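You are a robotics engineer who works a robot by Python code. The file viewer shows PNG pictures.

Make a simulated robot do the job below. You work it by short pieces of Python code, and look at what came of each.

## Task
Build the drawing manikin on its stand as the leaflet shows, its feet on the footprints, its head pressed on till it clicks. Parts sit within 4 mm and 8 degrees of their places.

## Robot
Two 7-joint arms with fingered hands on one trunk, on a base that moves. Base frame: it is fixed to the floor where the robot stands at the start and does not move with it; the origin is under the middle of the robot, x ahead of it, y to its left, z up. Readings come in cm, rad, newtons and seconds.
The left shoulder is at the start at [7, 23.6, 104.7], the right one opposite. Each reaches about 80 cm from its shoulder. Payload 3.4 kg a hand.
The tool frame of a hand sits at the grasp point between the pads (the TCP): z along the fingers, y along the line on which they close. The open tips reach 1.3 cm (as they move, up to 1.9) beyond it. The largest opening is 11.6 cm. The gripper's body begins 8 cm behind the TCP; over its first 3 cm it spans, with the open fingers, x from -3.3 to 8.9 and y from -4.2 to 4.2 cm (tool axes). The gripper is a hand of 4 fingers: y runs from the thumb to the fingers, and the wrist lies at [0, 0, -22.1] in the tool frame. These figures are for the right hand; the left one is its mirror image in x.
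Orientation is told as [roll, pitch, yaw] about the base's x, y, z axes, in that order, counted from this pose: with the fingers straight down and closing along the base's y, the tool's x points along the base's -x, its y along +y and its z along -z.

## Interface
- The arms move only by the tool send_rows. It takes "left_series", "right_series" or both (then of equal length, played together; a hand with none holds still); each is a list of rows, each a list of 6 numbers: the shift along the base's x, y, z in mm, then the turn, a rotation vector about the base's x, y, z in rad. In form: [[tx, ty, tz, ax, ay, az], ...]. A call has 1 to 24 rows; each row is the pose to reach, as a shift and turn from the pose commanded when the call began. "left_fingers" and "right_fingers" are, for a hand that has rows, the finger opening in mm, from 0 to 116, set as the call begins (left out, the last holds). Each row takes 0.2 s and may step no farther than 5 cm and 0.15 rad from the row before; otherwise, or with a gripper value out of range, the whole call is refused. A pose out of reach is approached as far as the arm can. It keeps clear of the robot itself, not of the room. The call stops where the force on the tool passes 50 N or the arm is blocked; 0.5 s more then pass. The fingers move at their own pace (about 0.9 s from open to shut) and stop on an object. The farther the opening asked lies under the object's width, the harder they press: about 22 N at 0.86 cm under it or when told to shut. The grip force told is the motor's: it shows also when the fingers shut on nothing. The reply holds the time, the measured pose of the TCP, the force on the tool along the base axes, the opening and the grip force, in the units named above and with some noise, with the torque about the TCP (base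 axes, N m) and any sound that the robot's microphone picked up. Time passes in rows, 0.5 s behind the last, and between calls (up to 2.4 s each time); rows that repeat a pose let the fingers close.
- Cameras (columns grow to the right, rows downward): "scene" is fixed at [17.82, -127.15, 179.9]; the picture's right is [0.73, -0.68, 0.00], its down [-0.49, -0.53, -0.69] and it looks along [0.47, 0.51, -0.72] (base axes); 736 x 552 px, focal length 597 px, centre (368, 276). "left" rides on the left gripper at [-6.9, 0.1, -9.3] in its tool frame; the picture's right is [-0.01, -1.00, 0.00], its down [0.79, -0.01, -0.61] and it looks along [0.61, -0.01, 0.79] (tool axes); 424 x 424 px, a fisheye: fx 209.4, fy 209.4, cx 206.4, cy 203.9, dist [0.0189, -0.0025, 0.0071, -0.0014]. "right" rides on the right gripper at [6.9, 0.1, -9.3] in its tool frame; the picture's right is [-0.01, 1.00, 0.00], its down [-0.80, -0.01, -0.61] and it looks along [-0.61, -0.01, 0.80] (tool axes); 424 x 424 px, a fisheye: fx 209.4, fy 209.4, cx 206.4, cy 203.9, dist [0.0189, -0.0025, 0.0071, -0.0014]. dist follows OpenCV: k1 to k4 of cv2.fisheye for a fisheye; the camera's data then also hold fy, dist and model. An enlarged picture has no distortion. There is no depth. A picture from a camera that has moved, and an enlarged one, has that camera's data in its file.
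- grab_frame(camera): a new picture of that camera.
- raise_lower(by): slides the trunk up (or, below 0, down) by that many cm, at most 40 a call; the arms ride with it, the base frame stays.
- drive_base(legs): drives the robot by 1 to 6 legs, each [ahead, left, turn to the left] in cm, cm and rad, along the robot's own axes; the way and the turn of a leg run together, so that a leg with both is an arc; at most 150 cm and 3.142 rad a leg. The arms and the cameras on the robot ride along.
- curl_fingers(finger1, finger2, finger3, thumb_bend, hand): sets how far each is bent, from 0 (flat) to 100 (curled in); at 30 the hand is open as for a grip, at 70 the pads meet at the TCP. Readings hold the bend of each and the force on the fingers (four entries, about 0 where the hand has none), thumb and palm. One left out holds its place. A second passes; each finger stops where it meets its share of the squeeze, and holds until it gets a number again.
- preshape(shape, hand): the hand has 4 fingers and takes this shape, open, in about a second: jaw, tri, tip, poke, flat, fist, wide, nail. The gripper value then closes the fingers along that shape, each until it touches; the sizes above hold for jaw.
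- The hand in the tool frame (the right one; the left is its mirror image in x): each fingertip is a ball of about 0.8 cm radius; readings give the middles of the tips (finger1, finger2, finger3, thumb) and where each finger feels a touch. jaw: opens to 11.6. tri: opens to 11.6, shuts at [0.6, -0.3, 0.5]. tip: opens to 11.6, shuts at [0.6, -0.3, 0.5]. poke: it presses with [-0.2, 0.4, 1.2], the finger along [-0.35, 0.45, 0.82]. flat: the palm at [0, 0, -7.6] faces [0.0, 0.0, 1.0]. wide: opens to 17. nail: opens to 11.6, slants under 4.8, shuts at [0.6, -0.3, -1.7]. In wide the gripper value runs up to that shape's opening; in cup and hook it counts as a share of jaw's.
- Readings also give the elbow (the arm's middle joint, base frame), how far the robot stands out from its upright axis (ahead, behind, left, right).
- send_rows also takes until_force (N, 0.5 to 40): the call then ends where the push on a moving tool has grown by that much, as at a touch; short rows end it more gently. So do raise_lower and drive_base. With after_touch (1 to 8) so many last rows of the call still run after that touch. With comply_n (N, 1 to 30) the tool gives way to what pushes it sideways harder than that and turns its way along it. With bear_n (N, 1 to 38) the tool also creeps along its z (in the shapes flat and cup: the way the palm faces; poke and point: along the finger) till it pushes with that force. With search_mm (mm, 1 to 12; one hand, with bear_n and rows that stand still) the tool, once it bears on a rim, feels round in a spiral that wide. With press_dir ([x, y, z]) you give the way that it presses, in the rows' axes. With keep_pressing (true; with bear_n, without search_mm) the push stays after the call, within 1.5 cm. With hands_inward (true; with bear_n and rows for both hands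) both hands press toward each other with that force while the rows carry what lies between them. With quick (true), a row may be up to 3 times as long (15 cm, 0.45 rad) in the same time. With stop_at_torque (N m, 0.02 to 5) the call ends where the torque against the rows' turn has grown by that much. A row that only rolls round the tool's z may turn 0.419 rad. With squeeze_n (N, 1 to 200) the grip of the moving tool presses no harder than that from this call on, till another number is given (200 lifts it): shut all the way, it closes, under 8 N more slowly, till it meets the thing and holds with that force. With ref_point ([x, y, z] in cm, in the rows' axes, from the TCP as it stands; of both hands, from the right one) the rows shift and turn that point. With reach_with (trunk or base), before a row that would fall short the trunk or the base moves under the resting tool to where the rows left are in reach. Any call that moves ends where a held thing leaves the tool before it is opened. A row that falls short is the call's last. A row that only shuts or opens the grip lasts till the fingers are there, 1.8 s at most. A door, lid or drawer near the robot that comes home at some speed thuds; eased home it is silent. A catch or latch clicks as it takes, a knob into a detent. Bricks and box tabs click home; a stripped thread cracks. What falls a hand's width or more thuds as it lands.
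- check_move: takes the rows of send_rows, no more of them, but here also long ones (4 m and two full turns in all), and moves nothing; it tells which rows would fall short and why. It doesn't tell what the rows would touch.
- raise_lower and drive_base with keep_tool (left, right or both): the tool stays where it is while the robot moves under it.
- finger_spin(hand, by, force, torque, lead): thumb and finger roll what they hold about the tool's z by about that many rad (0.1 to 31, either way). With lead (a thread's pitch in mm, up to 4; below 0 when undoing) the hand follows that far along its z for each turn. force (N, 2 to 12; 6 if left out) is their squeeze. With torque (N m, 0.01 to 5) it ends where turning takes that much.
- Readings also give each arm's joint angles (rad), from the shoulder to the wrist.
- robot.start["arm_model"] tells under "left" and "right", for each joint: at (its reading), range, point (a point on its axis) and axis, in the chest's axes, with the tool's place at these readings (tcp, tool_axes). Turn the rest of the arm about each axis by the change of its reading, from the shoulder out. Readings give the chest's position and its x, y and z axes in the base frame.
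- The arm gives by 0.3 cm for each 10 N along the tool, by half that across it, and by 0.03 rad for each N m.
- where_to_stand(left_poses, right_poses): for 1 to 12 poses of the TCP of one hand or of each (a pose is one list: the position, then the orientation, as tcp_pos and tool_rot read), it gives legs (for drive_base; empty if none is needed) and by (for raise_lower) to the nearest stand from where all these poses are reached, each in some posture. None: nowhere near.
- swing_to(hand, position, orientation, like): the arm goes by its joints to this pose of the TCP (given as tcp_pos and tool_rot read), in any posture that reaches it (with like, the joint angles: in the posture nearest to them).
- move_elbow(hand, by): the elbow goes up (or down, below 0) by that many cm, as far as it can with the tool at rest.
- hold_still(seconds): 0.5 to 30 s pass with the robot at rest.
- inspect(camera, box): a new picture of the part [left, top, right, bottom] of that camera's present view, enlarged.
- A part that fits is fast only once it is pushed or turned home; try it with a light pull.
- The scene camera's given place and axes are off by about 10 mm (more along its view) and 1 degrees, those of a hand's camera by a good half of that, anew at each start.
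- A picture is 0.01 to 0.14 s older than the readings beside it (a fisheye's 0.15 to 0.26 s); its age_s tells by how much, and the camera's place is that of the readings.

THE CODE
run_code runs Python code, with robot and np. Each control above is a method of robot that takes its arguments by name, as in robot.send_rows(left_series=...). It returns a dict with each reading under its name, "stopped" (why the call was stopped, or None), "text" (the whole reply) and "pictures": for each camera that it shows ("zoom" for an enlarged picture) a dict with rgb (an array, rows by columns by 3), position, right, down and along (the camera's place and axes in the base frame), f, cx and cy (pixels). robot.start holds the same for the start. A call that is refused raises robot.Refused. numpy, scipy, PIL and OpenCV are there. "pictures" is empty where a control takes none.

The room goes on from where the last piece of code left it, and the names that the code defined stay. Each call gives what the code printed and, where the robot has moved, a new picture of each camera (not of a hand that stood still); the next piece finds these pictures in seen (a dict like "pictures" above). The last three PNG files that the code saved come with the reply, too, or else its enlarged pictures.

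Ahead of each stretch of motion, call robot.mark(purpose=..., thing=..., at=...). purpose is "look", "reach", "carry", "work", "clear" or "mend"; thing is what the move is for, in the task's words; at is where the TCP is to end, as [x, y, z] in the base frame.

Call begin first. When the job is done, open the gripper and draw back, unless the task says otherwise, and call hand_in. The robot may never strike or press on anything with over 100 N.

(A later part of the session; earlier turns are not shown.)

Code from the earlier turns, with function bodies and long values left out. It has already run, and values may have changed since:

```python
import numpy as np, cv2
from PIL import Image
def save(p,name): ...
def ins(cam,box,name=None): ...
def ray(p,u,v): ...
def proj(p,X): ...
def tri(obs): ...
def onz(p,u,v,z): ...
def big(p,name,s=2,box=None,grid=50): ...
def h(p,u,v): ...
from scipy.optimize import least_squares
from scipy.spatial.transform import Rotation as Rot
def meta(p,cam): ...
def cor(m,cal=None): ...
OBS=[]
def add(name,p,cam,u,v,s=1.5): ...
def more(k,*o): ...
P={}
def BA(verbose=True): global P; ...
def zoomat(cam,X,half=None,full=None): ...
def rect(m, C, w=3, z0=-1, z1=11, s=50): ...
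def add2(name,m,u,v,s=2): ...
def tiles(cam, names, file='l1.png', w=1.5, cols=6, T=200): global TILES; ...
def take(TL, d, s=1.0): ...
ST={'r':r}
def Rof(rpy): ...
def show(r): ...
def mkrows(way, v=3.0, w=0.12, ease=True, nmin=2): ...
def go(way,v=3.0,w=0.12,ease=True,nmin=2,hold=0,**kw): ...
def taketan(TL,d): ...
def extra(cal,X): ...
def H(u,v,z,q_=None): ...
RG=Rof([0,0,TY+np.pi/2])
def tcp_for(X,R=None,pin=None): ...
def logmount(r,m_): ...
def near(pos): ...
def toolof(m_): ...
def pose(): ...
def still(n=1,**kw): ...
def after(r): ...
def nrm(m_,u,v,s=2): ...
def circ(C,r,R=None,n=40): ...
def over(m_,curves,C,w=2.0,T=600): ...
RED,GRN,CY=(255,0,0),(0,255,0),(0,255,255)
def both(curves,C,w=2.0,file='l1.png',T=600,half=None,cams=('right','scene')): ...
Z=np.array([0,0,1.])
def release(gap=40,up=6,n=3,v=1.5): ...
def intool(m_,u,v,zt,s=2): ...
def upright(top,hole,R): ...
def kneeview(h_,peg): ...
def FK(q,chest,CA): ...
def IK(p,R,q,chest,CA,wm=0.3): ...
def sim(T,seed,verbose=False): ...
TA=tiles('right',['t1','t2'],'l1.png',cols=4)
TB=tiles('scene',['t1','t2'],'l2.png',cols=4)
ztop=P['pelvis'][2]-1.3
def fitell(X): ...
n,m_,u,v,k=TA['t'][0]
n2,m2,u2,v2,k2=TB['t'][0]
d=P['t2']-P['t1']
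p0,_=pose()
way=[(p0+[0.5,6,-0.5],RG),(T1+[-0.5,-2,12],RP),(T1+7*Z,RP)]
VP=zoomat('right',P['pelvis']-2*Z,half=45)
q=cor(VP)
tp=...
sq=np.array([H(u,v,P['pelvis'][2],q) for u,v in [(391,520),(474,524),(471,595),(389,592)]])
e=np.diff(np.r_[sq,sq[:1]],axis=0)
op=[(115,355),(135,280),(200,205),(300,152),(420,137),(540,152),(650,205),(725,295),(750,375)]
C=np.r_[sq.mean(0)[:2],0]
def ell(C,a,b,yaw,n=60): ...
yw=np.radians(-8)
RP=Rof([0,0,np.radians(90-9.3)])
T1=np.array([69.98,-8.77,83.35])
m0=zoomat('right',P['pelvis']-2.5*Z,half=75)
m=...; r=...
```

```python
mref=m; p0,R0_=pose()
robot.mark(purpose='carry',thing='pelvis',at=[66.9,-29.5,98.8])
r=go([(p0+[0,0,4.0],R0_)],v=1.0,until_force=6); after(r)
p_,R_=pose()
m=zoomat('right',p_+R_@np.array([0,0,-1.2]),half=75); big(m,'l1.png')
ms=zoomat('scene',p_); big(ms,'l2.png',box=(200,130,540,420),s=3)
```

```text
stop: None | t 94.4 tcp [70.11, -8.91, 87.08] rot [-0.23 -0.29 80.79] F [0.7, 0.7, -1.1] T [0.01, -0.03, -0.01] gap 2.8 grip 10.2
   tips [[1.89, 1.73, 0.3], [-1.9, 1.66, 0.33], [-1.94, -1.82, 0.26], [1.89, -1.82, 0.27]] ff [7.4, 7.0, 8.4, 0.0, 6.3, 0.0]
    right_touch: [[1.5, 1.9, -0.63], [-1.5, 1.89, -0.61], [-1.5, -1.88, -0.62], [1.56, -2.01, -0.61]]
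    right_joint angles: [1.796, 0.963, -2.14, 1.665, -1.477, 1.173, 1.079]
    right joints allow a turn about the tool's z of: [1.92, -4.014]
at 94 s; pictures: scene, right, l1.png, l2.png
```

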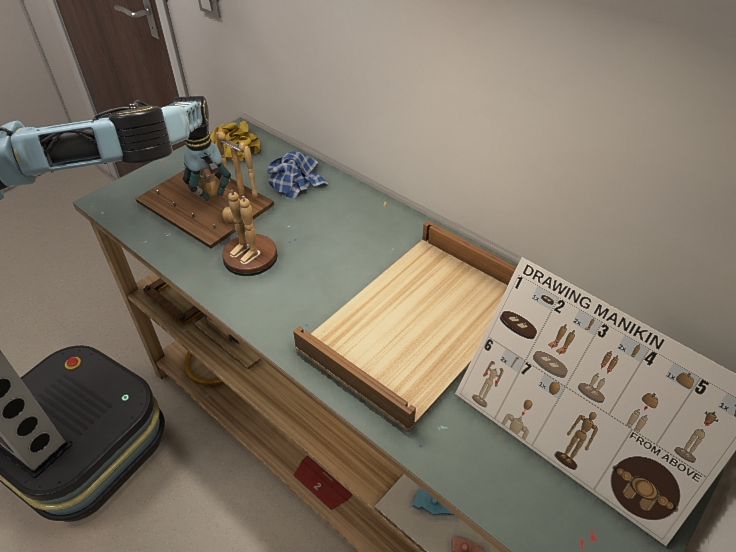

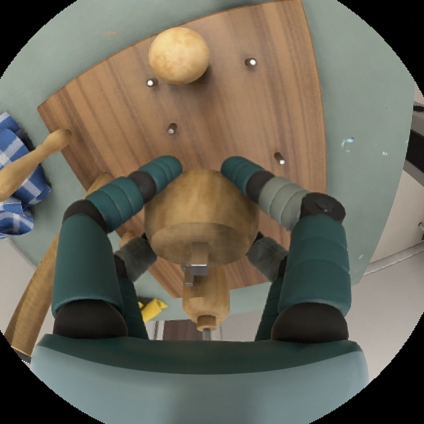

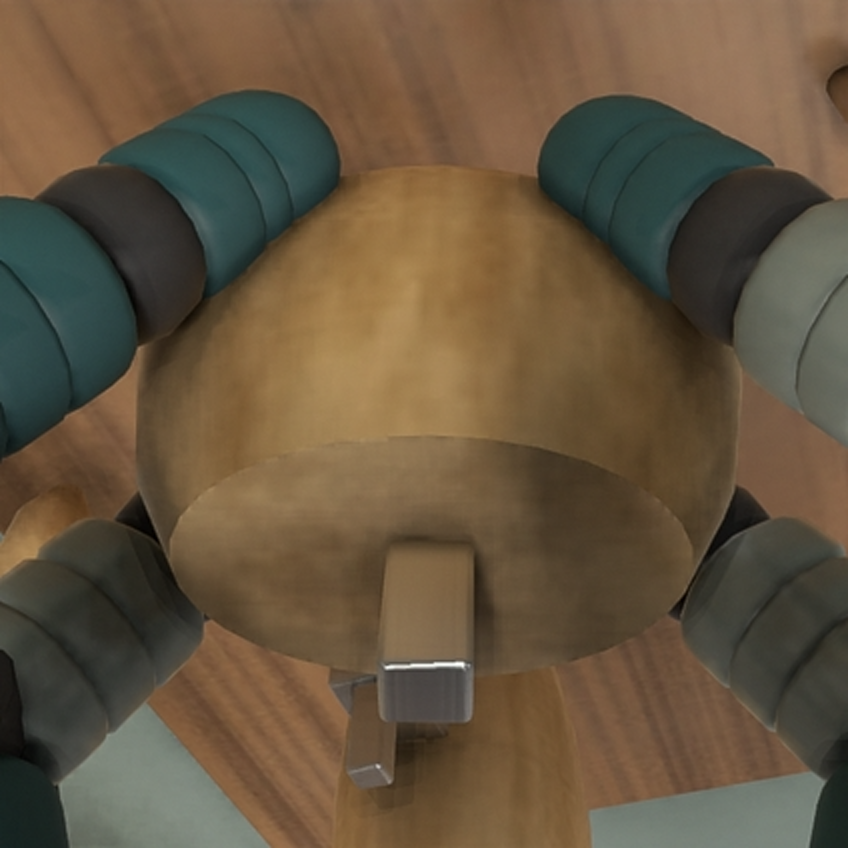

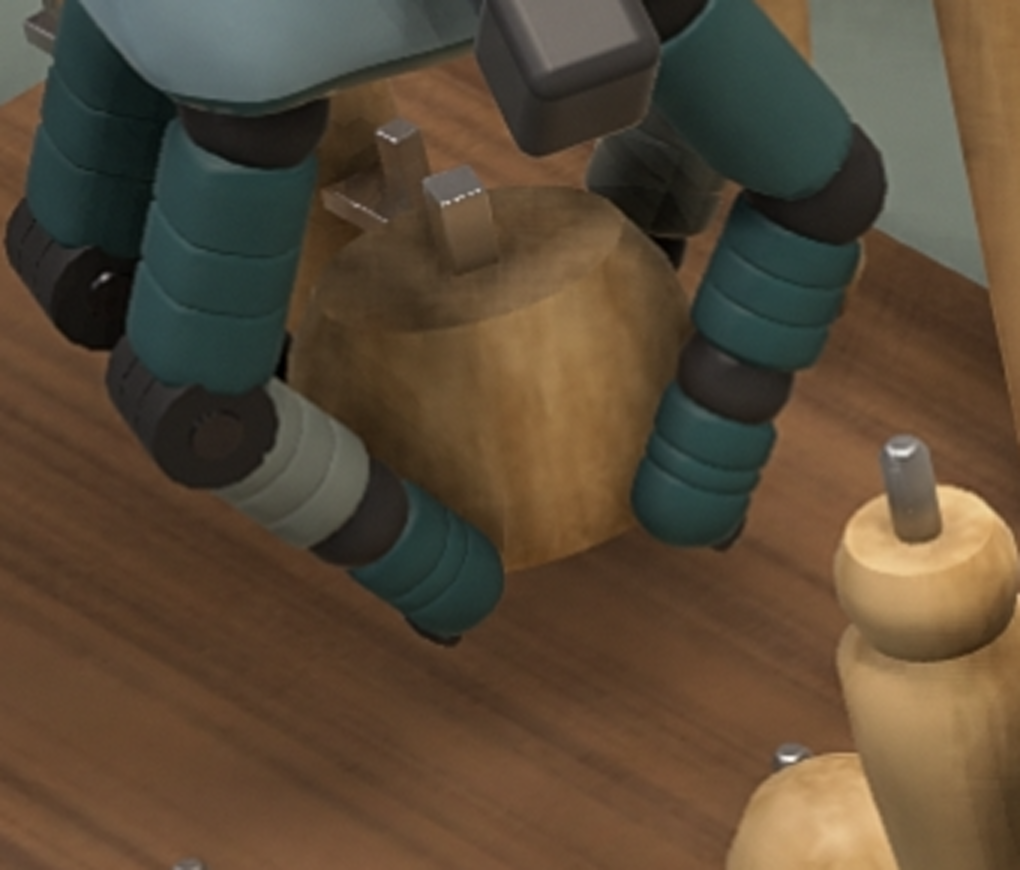

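```python
def toolrays(m_,uv):
    p,R=toolof(m_); q=cor(m_); out=[]
    for u,v in uv:
        o,d=ray(q,u/2-.25,v/2-.25); out.append(R.T@d)
    return R.T@(o-p),np.array(out)
# part frame: x toward the camera side, y along the closing line, z down, origin at the middle of the top face
def fitpelvis(m_,el,ptop,pbase,front,dims=None,x0=(0,0,-3,0,0,0)):
    o,De=toolrays(m_,el); _,Dt=toolrays(m_,ptop); _,Db=toolrays(m_,pbase); _,Df=toolrays(m_,front)
    def f(x):
        a,b,s,hh,bf=dims if dims is not None else x[6:]
        R=Rot.from_rotvec(x[3:6]).as_matrix(); oo=R.T@(o-x[:3])
        def hit(D,z): D=D@R; return oo+D*((z-oo[2])/D[:,2])[:,None]
        E=hit(De,0); r1=(np.hypot(E[:,0]/b,E[:,1]/a)-1)*1.7
        r2=(hit(Dt,-hh)[:,:2]-s*np.array([[1,-1],[1,1],[-1,1],[-1,-1]])).ravel()
        r3=(hit(Db,0)[:,:2]-s*np.array([[1,-1],[1,1]])).ravel()
        r4=hit(Df,3.3)[:,0]-bf
        pri=[] if dims is not None else [x[2]-x0[2],x[3]*3,x[4]*3]
        return np.r_[r1,r2,r3,r4,pri]
    s=least_squares(f,np.r_[x0] if dims is not None else np.r_[x0,2.19,1.41,.33,1.3,2.0]); print(s.x[:3],np.degrees(s.x[3:6]),s.x[6:],'max',np.abs(s.fun).max().round(3)); return s.x
x=fitpelvis(m0,[(194,467),(215,425),(270,390),(350,370),(430,365),(510,372),(590,397),(640,435),(656,475),(630,520),(560,560),(480,576),(370,576),(280,555),(215,512)],[(383,560),(464,559),(463,611),(383,611)],[(388,458),(461,457)],[(432,121)],x0=(0,0,toolof(m0)[0][2]-ztop,0,0,0))
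PD=x[6:]
x=fitpelvis(m,[(170,552),(195,502),(265,462),(350,441),(430,435),(520,443),(605,470),(668,515),(692,558),(670,605),(585,655),(490,673),(370,671),(275,652),(198,605)],[(381,663),(474,661),(472,722),(380,722)],[(388,543),(473,543)],[(440,165)],dims=PD)
```

```text
[-0.02  0.1  -2.28] [0.04 0.18 0.47] [2.15 1.39 0.33 1.25 2.1 ] max 0.036
[ 0.25  0.07 -3.51] [-0.16 -2.41  0.96] [] max 0.057
at 94 s; pictures: none, as the robot has not moved
```

```python
RPp=Rot.from_rotvec(np.radians([-0.1,-1.8,0.8])).as_matrix()
HOLE=np.array([0.08,0.08,0.58])
MID=(P['t1']+P['t2'])/2
RU=Rof([0,0,np.radians(9.5)])@RPp.T
T2=tcp_for(MID+[1.5,0.25,4.0],RU,HOLE); p0,R0_=pose()
RM=Rof([0,0,np.radians(65)])
way=[(p0+[-0.5,-0.5,8],R0_),([69,-13,101.5],RM),(T2+[0,4,0.8],RU),(T2,RU)]
print(robot.check_move(right_series=mkrows(way))['text'])
r=go(way,v=2.8,w=0.11); after(r)
p_,R_=pose(); h_=p_+R_@HOLE; print(p_,T2,'hole',h_)
m=zoomat('right',p_+R_@np.array([0,0,-1.2]),half=75); big(m,'l1.png')
TA=tiles('right',['t1','t2'],'l2.png',cols=2,T=300)
ms=zoomat('scene',p_-2*Z); big(ms,'l3.png',box=(200,100,540,450),s=3)
```

```text
every row is in reach
right fingertips at the last pose, as now bent (base frame): [[66.4, -28.1, 103.8], [70.2, -27.4, 103.6], [70.8, -30.9, 103.7], [67.1, -31.5, 103.8]]
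stop: None | t 98.8 tcp [68.67, -29.5, 104.03] rot [ 0.    2.06 10.31] F [-0.1, -0.4, -1.0] T [0.06, 0.01, 0.02] gap 2.69 grip 10.1
   tips [[1.89, 1.73, 0.3], [-1.89, 1.82, 0.33], [-1.94, -1.82, 0.26], [1.77, -1.82, 0.28]] ff [7.0, 6.8, 9.0, 0.0, 6.5, 0.1]
    right_touch: [[1.46, 1.82, -0.66], [-1.54, 1.79, -0.57], [-1.5, -1.85, -0.63], [1.47, -2.09, -0.76]]
    right_joint angles: [2.161, 1.438, -1.991, 1.578, -1.489, 1.77, 1.792]
    right joints allow a turn about the tool's z of: [1.222, -4.712]
[ 68.57 -29.55 103.85] [ 68.47 -29.35 104.05] hole [ 68.46 -29.49 103.28]
at 99 s; pictures: scene, right, l1.png, l2.png, l3.png
```

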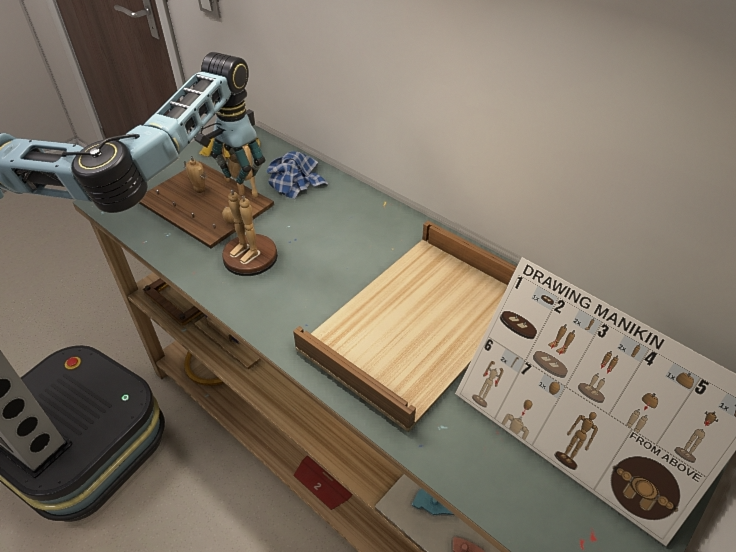

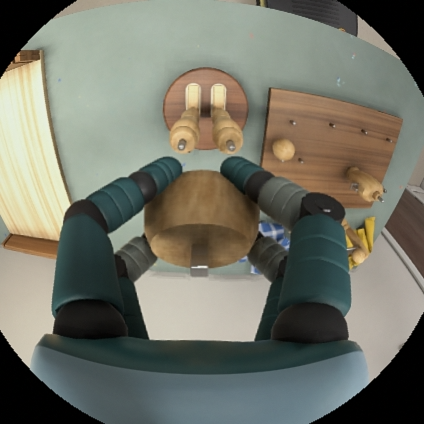

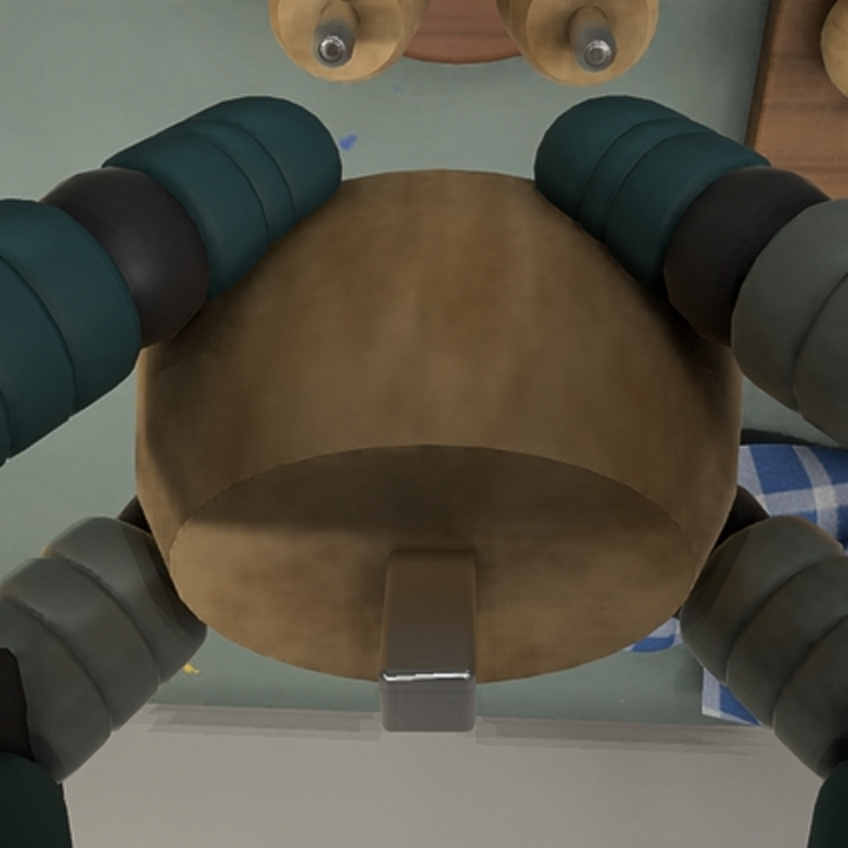

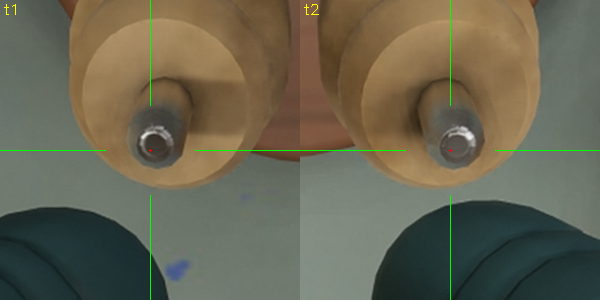

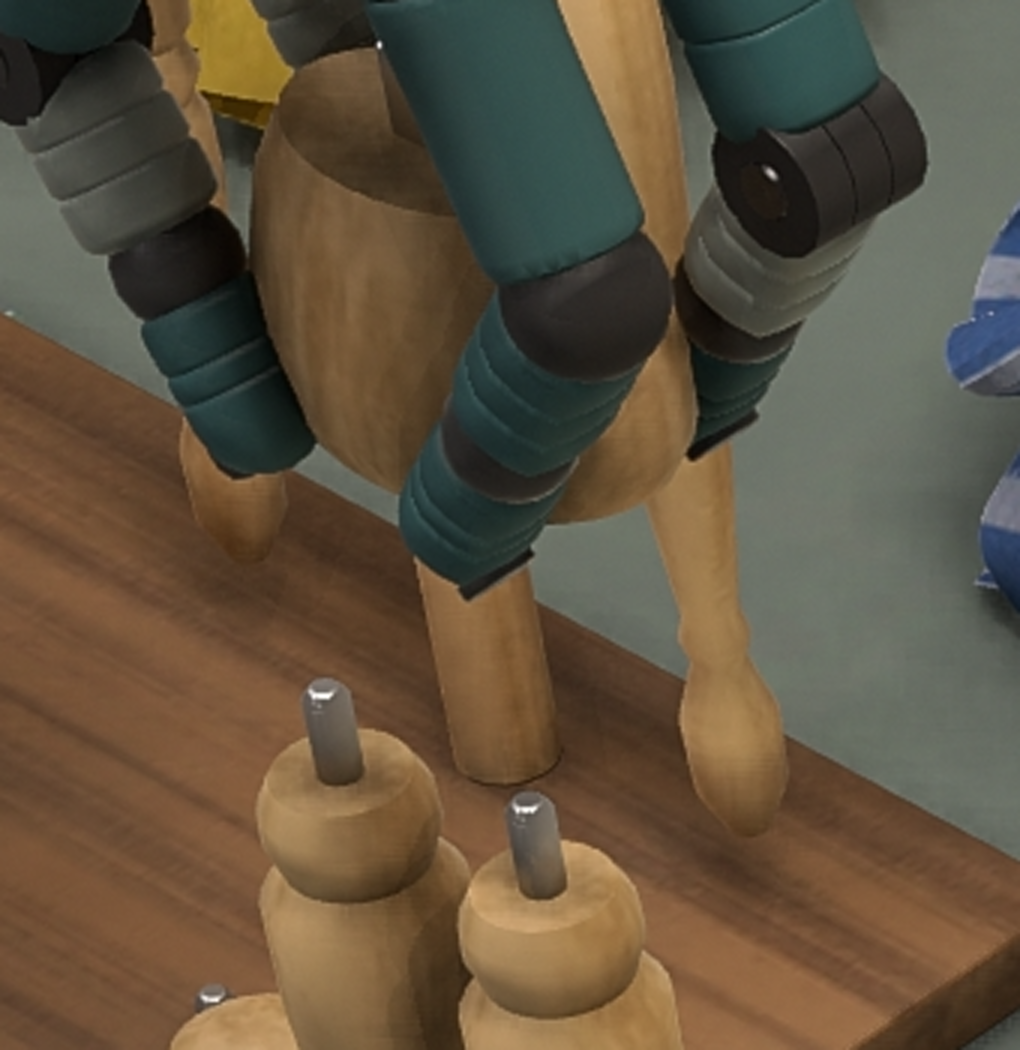

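```python
x=fitpelvis(m,[(169,562),(195,512),(265,471),(350,450),(430,444),(520,452),(605,479),(670,524),(694,567),(672,614),(587,664),(490,681),(370,680),(275,661),(198,615)],[(381,672),(476,671),(474,731),(382,731)],[(389,550),(474,550)],[(440,169)],dims=PD)
q=cor(m); a1=H(333,49,P['t1'][2],q); a2=H(597,53,P['t2'][2],q); d=a2-a1; print(a1,a2,np.linalg.norm(d),np.degrees(np.arctan2(d[1],d[0])))
def pelcurves(x,p,R):
    Rp=R@Rot.from_rotvec(x[3:6]).as_matrix(); C=p+R@x[:3]; t=np.linspace(0,2*np.pi,61); out=[]
    for z,a,b,col in ((0,2.15,1.39,RED),(2.5,3.1,2.0,GRN),(4.1,2.75,1.8,CY)):
        out.append((C+np.stack([b*np.cos(t),a*np.sin(t),z+0*t],1)@Rp.T,col))
    return out
both(pelcurves(x,p_,R_),p_+1.2*Z,w=4.5,half=75)
im=over(ms,[],p_,3); 
# the same model on the picture from the tray, for comparison
xx=np.r_[-0.02,0.1,-2.28,np.radians([.04,.18,.47])]; pp,RR=toolof(m0)
Image.fromarray(over(m0,pelcurves(xx,pp,RR),pp+0*Z,4.5)).save('l2.png')
```

```text
[ 0.23  0.07 -3.58] [-0.04 -2.46  1.1 ] [] max 0.041
[ 67.08 -31.24  99.44] [ 66.48 -27.72  99.5 ] 3.575011841447883 99.62808635635929
at 99 s; pictures: l1.png, l2.png
```

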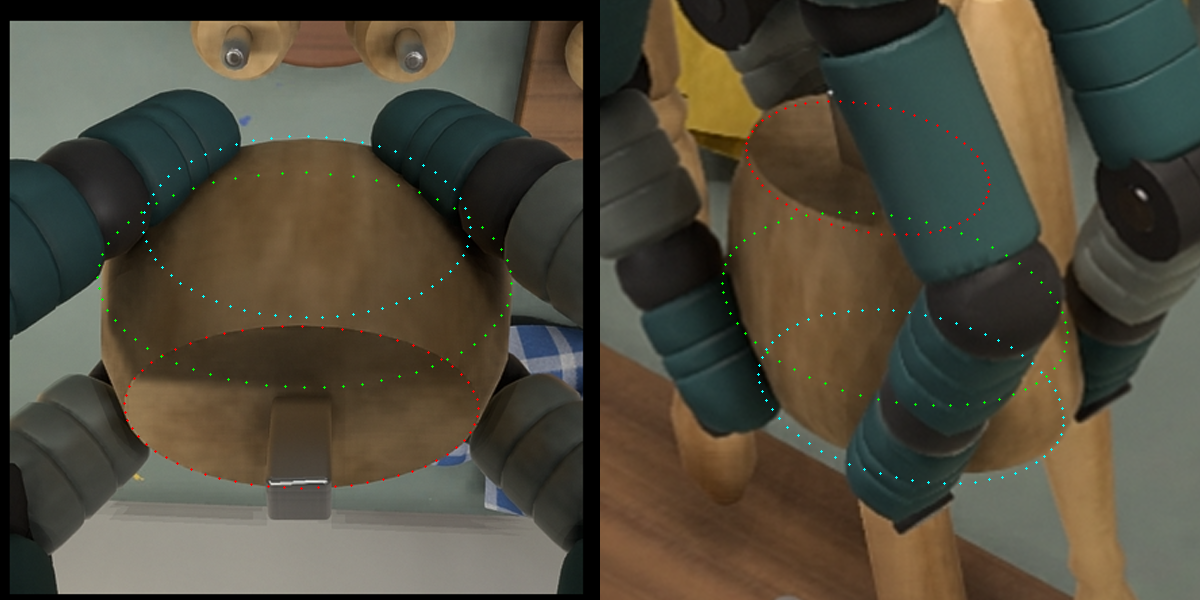

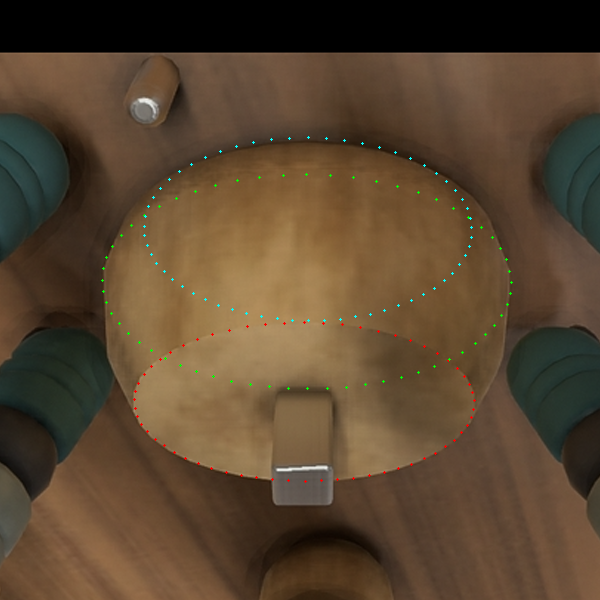

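```python
RPp=Rot.from_rotvec(np.radians([-0.05,-2.2,0.9])).as_matrix(); HOLE=x[:3]+Rot.from_rotvec(x[3:6]).as_matrix()@[0,0,4.1]; print(HOLE)
RU=Rof([0,0,np.radians(9.6)])@RPp.T; MID=(a1+a2)/2
w1,w2,w3=[(tcp_for(MID+dz*Z,RU,HOLE),RU) for dz in (2.0,0.7,-1.55)]
rows=mkrows([w1],v=0.7,ease=False)+mkrows([w2],v=9,ease=False)[-1:]
A_,B_=np.array(mkrows([w1],v=9)[-1]),np.array(mkrows([w3],v=9)[-1])
rows=mkrows([w1],v=0.6,ease=False)+[(A_+(B_-A_)*s).tolist() for s in np.linspace(0,1,15)[1:]]
r=robot.send_rows(right_series=rows,until_force=3); ST['r']=r; show(r); after(r)
p_,R_=pose(); print(p_,'bottom',p_+R_@HOLE)
m=zoomat('right',p_+R_@np.array([0,0,-1.2]),half=75); big(m,'l1.png')
ms=zoomat('scene',p_-2*Z); big(ms,'l3.png',box=(200,100,540,450),s=3)
```

```text
[0.06 0.08 0.52]
stop: None | t 103.0 tcp [66.9, -29.39, 98.63] rot [ 0.    2.23 10.6 ] F [0.7, 0.3, 0.3] T [-0.02, -0.02, 0.0] gap 2.76 grip 9.7
   tips [[1.89, 1.73, 0.3], [-1.9, 1.78, 0.19], [-1.91, -1.75, 0.23], [1.77, -1.82, 0.28]] ff [6.7, 6.5, 8.2, 0.1, 6.1, 0.1]
    right_touch: [[1.53, 1.86, -0.6], [-1.45, 1.71, -0.5], [-1.48, -1.91, -0.64], [1.36, -2.1, -0.71]]
    right_joint angles: [2.073, 1.529, -2.023, 1.691, -1.538, 1.655, 1.812]
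    right joints allow a turn about the tool's z of: [1.047, -4.712]
[ 66.95 -29.62  98.71] bottom [ 66.86 -29.56  98.19]
at 103 s; pictures: scene, right, l1.png, l3.png
```

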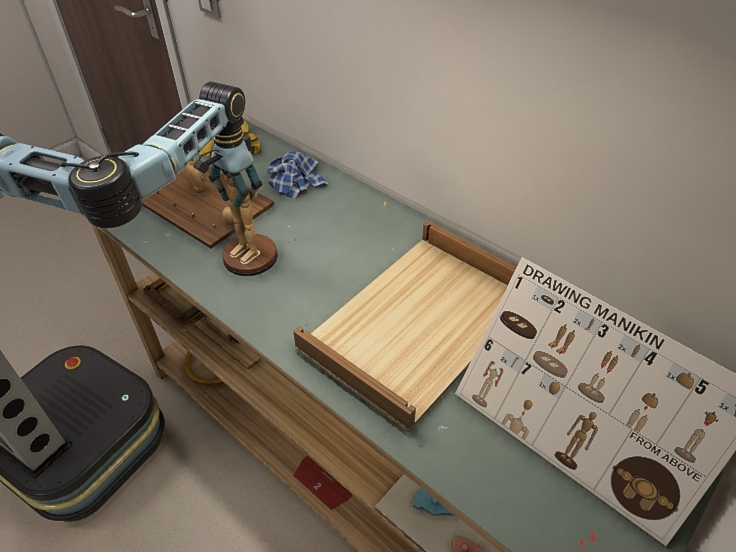

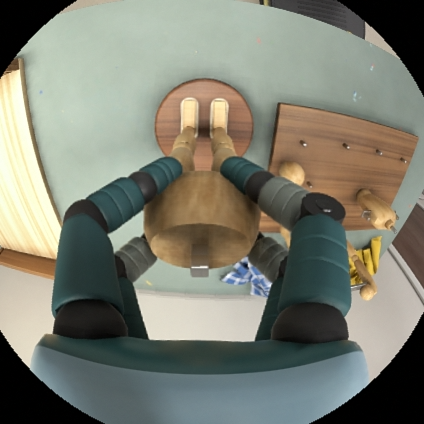

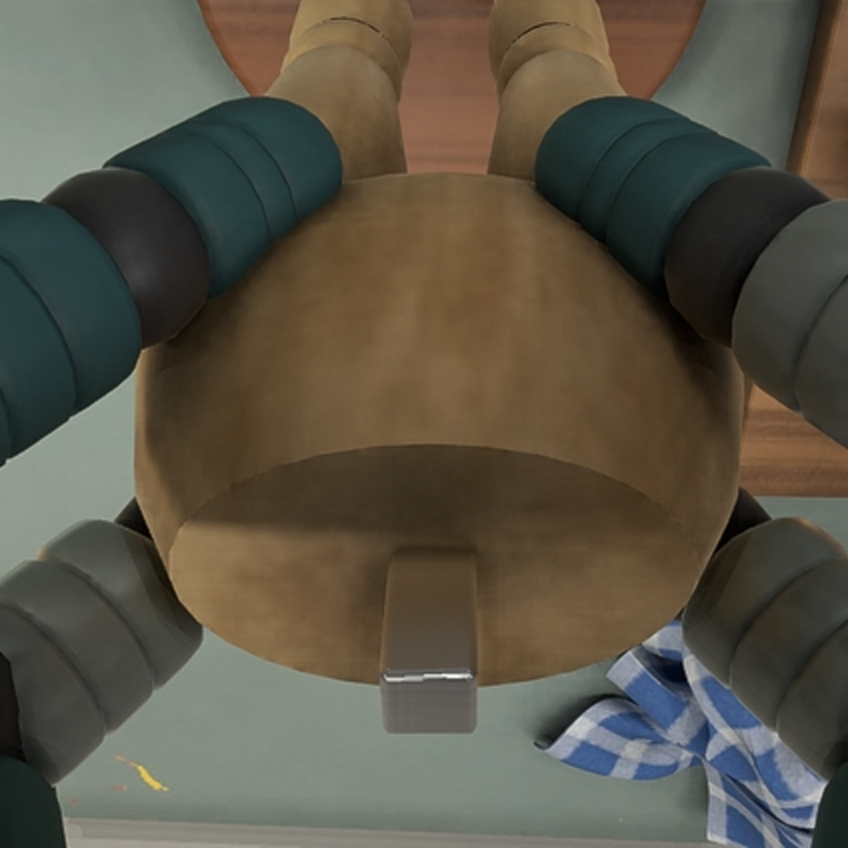

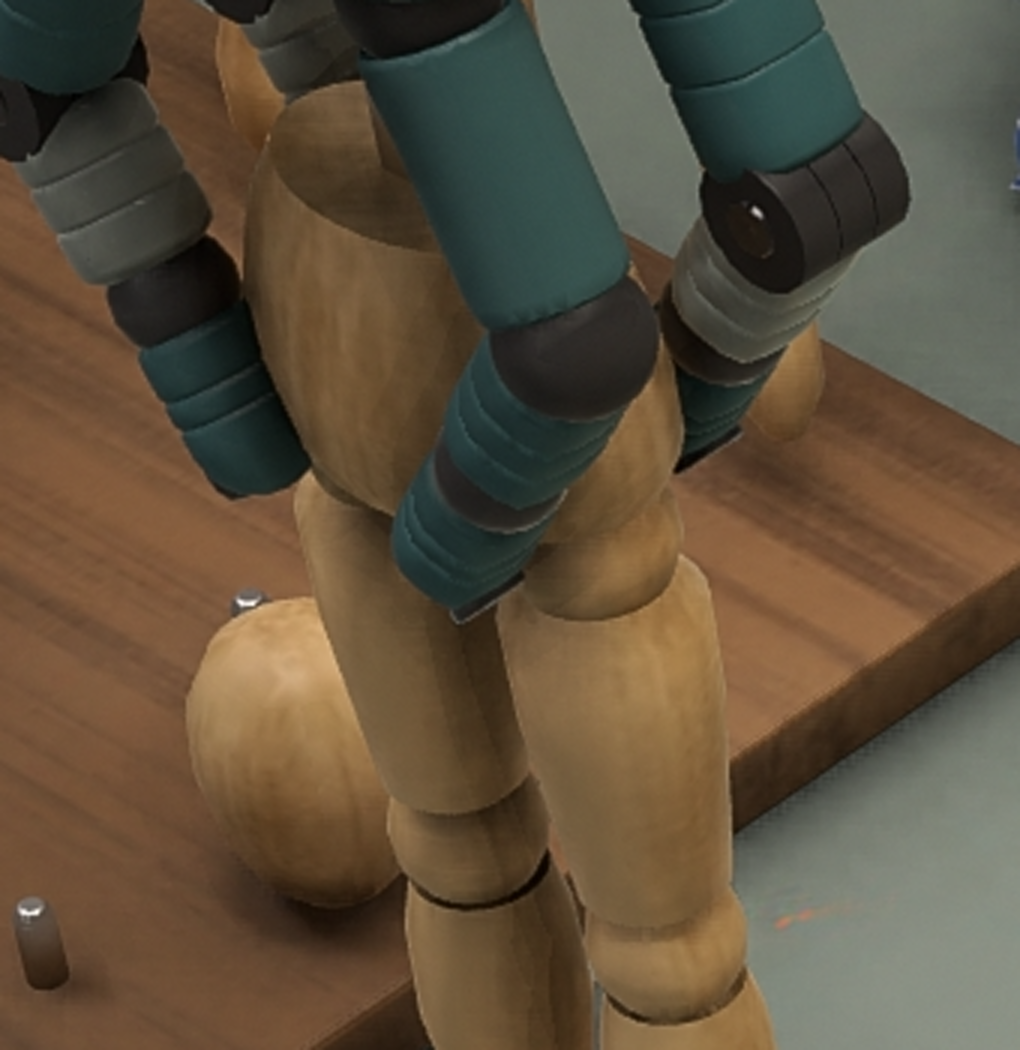

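```python
robot.mark(purpose='clear',thing='pelvis',at=(p_+8*Z).tolist())
r=still(3,right_fingers=68)
r=robot.raise_lower(by=8); ST['r']=r; show(r); after(r)
P['waist']=(P['t1']+P['t2'])/2+4.08*Z
TA=tiles('right',['waist','neck','shR','shL'],'l1.png',cols=4,T=300); TB=tiles('scene',['waist'],'l2.png',cols=4,T=300)
C=np.array([*P['neck'][:2],81.4]); Image.fromarray(np.hstack([rect(zoomat('scene',C+5*Z),C,w=5,z0=-2,z1=12,s=55),rect(zoomat('right',C+5*Z),C,w=5,z0=-2,z1=12,s=55)])).save('l3.png')
```

```text
stop: None | t 104.6 tcp [66.89, -29.38, 98.65] rot [ 0.    2.23 10.6 ] F [0.0, 0.6, 0.6] T [0.01, 0.02, -0.01] gap 6.74 grip 0.1
   tips [[1.94, 4.14, 0.39], [-1.92, 4.19, 0.36], [-1.8, -4.23, 0.44], [1.87, -4.2, 0.49]] ff [0.0, 0.0, 0.0, 0.1, 0.1, 0.0]
    right_mean force: [-0.27, -0.06, -0.23]
    right_joint angles: [2.073, 1.529, -2.021, 1.691, -1.538, 1.655, 1.812]
    right joints allow a turn about the tool's z of: [1.047, -4.712]
stop: None | t 106.1 tcp [66.98, -29.37, 106.64] rot [-0.06  2.23 10.6 ] F [0.4, 0.2, 0.2] T [-0.01, -0.01, 0.03] gap 6.73 grip 0.0
   tips [[1.94, 4.14, 0.39], [-1.92, 4.19, 0.36], [-1.8, -4.23, 0.44], [1.87, -4.2, 0.49]] ff [0.0, 0.0, 0.0, 0.0, 0.1, 0.0]
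    right_joint angles: [2.107, 1.527, -2.063, 1.691, -1.536, 1.648, 1.812]
at 106 s; pictures: scene, right, left, l1.png, l2.png, l3.png
```

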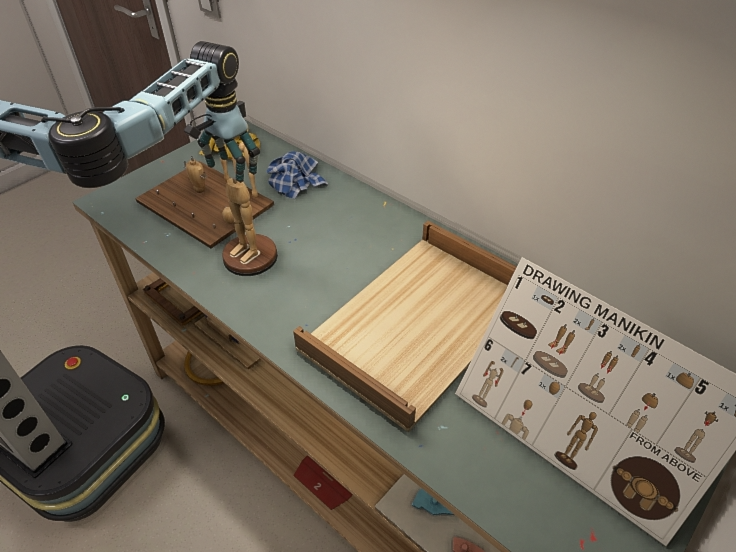

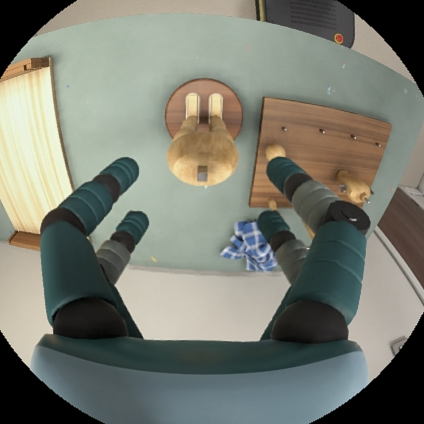

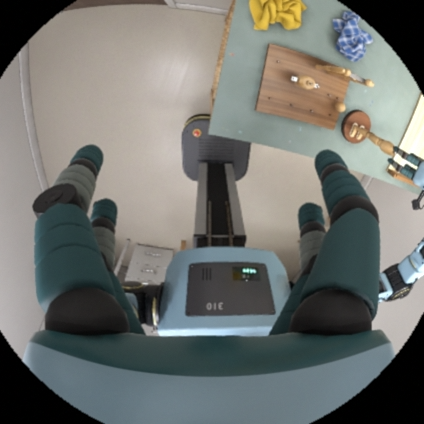

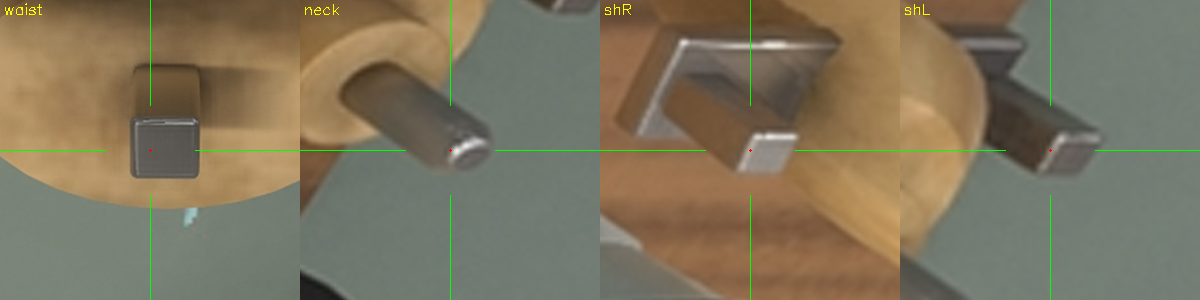

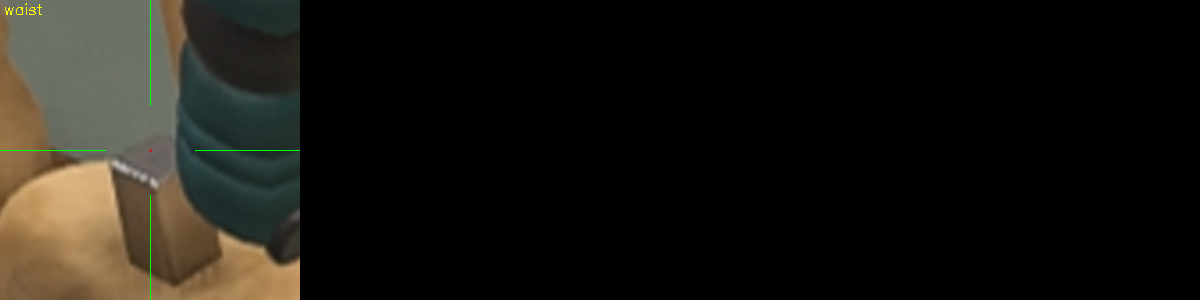

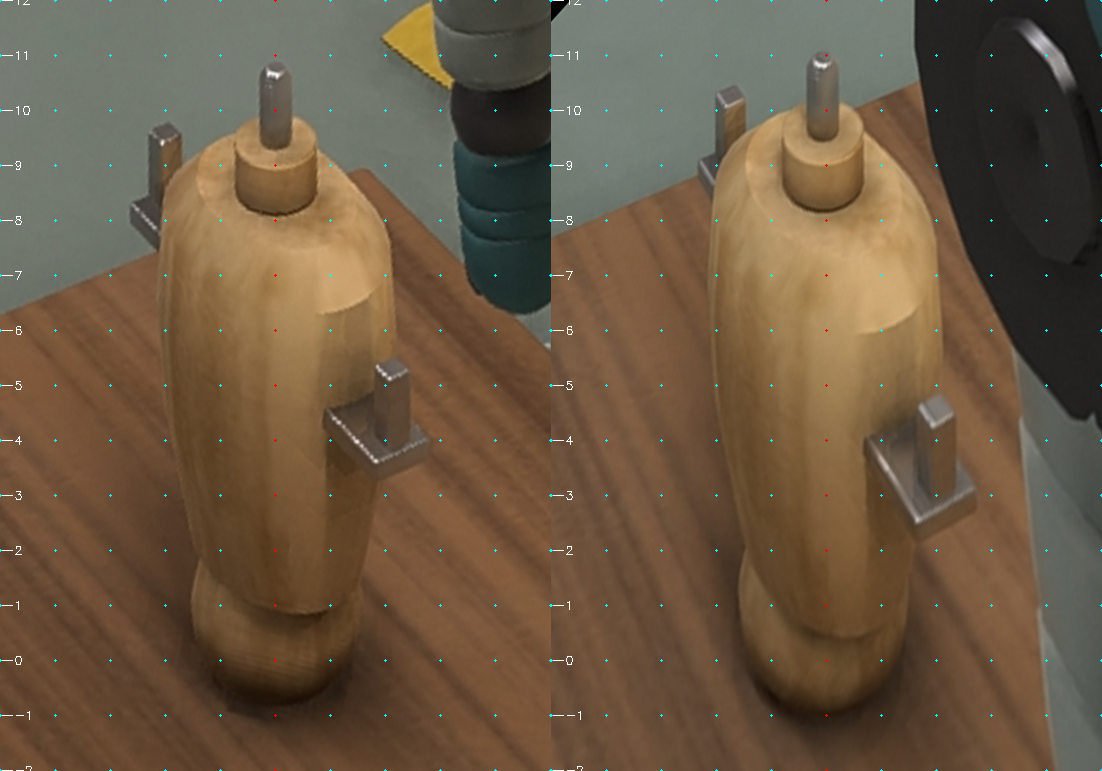

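```python
take(TA,dict(waist=(165,149))); take(TB,dict(waist=(153,157)),1.2)
P['waist']=tri([(cor(a[1]),a[2],a[3]) for a in OBS if a[0]=='waist'])[0]; print('waist',P['waist'])
d=P['shL']-P['shR']; CY_=np.arctan2(d[1],d[0]); print(np.degrees(CY_),np.linalg.norm(d),(P['shL']+P['shR'])/2,P['neck'])
RC=Rof([0,0,CY_]); T1=np.array([*P['neck'][:2],88.8]); p0,_=pose()
robot.mark(purpose='reach',thing='chest',at=T1.tolist())
way=[(p0+[0,6,0],Rof([0,0.02,0.45])),([68.5,-3,104],RC),(T1+[-0.5,0,11],RC),(T1+6.5*Z,RC)]
print(robot.check_move(right_series=mkrows(way+[(T1,RC)]))['text'])
r=go(way,v=2.8,w=0.12,right_fingers=50); after(r); print(pose()[0])
TA=tiles('right',['neck','shR','shL'],'l1.png',cols=4,T=300)
m=zoomat('right',T1,half=60); big(m,'l2.png')
```

```text
waist [ 66.95 -29.38 103.33]
99.40250442873251 7.7112189872873405 [71.18  0.33 88.94] [71.18  0.35 92.17]
every row is in reach
right fingertips at the last pose, as now bent (base frame): [[67.4, -2.1, 88.4], [66.8, 1.6, 88.4], [75.1, 3.0, 88.4], [75.7, -0.8, 88.3]]
stop: None | t 110.5 tcp [71.08, 0.6, 95.24] rot [ 0.   -0.11 99.35] F [-0.5, -0.3, -0.3] T [-0.01, 0.0, 0.02] gap 5.04 grip 0.1
   tips [[1.9, 3.3, 0.53], [-1.98, 3.22, 0.43], [-1.93, -3.19, 0.45], [1.93, -3.36, 0.44]] ff [0.0, 0.0, 0.0, 0.0, 0.0, 0.0]
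    right_joint angles: [1.712, 0.674, -2.061, 1.494, -1.422, 1.178, 0.869]
    right joints allow a turn about the tool's z of: [2.269, -3.84]
[71.21  0.56 95.32]
at 111 s; pictures: scene, right, l1.png, l2.png
```

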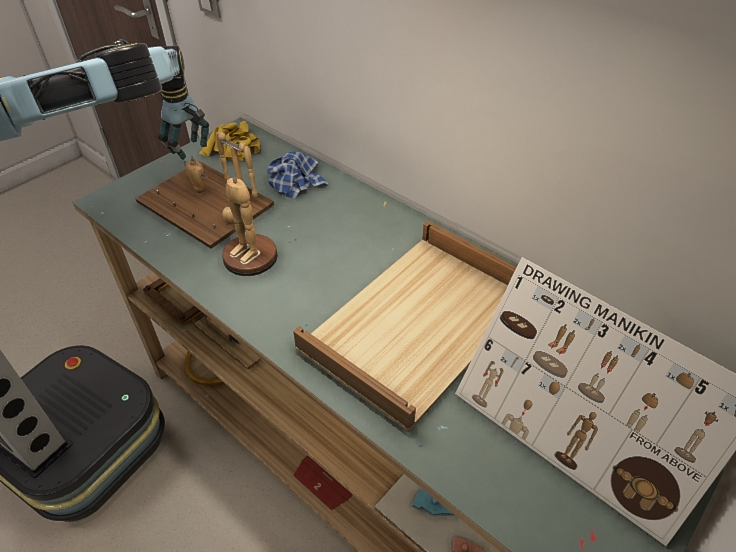

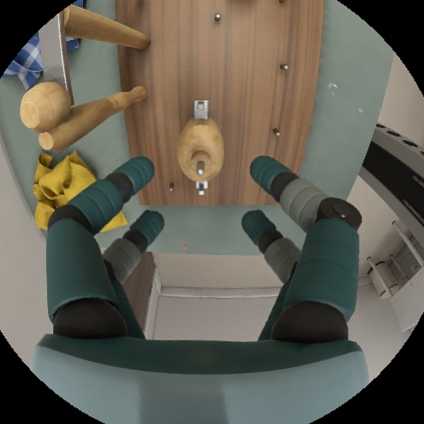

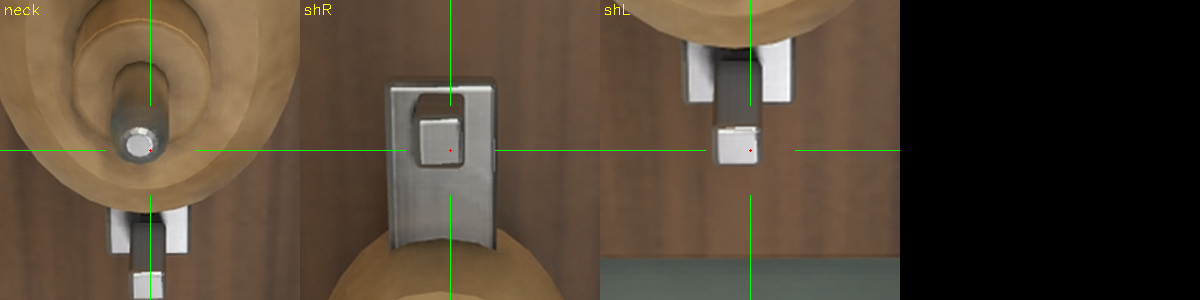

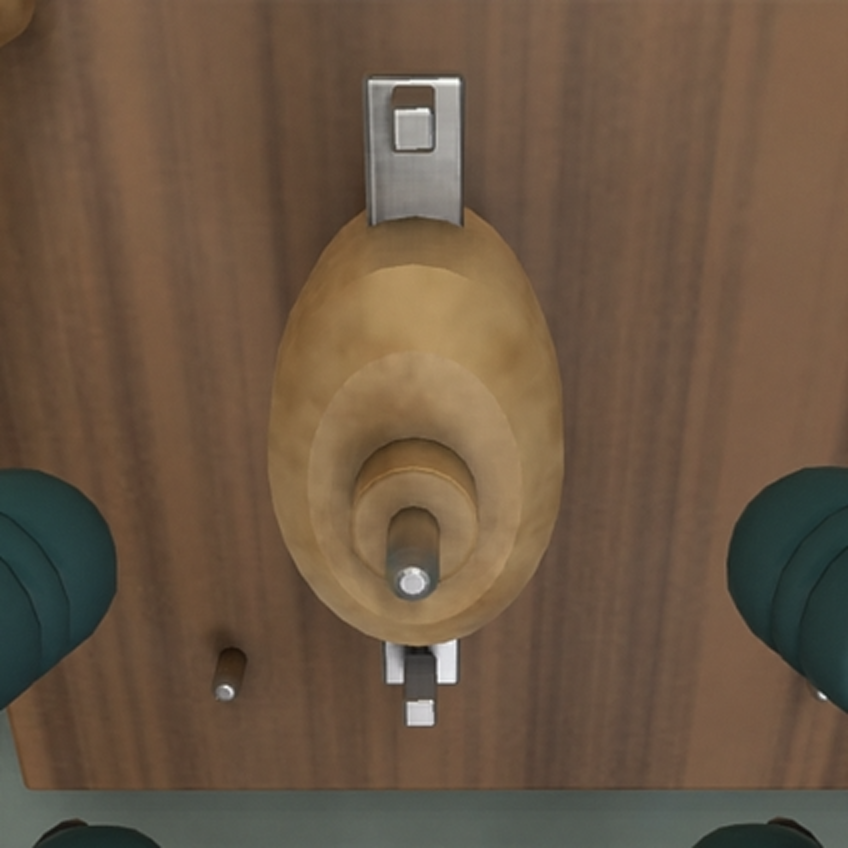

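```python
q=cor(m); nk=H(412,581,P['neck'][2],q); sR=H(413,130,P['shR'][2],q); sL=H(420,713,P['shL'][2],q); print(nk,sR,sL,(sR+sL)/2,np.linalg.norm(sR-sL),np.linalg.norm(H(268,460,88.4,q)-H(564,460,88.4,q)))
T1=np.array([*nk[:2],88.85])
r=go([(T1+4*Z,RC),(T1,RC)],v=1.2,until_force=4); after(r); print(pose()[0])
m0=zoomat('right',T1+[0,-.5,0],half=85); big(m0,'l1.png')
if r['stopped'] is None:
    r=still(5,right_fingers=0,squeeze_n=12); after(r)
    m=zoomat('right',T1+[0,-.5,0],half=85); big(m,'l2.png')
```

```text
[71.31  0.27 92.17] [71.92 -3.53 88.94] [70.69  4.1  88.94] [71.3   0.29 88.94] 7.728008234994458 3.9131947859905476
stop: None | t 113.7 tcp [71.34, 0.16, 88.88] rot [-0.23 -0.06 99.47] F [0.0, -0.4, 1.0] T [0.0, 0.05, -0.01] gap 5.04 grip 0.0
   tips [[1.9, 3.3, 0.53], [-1.98, 3.22, 0.43], [-1.93, -3.19, 0.45], [1.93, -3.36, 0.44]] ff [0.1, 0.0, 0.0, 0.0, 0.0, 0.1]
    right_joint angles: [1.576, 0.628, -2.084, 1.396, -1.473, 1.065, 0.85]
    right joints allow a turn about the tool's z of: [2.269, -3.84]
[71.17  0.05 88.84]
stop: None | t 116.5 tcp [71.37, 0.19, 88.85] rot [-0.11 -0.06 99.47] F [-0.7, 0.6, -0.1] T [0.01, -0.03, -0.02] gap 2.31 grip 10.9
   tips [[1.88, 1.74, 0.34], [-1.9, 2.08, 0.39], [-1.88, -2.04, 0.43], [1.85, -1.53, 0.43]] ff [7.8, 9.9, 9.0, 0.0, 7.9, 0.0]
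    right_mean force: [-0.08, 0.09, 0.11]
    right_touch: [[1.48, 1.27, 0.41], [-1.55, 1.6, 0.41], [-1.59, -1.61, 0.36], [1.55, -1.22, 0.39]]
    right_joint angles: [1.574, 0.627, -2.084, 1.393, -1.471, 1.065, 0.846]
    right joints allow a turn about the tool's z of: [2.269, -3.84]
at 117 s; pictures: scene, right, l1.png, l2.png
```

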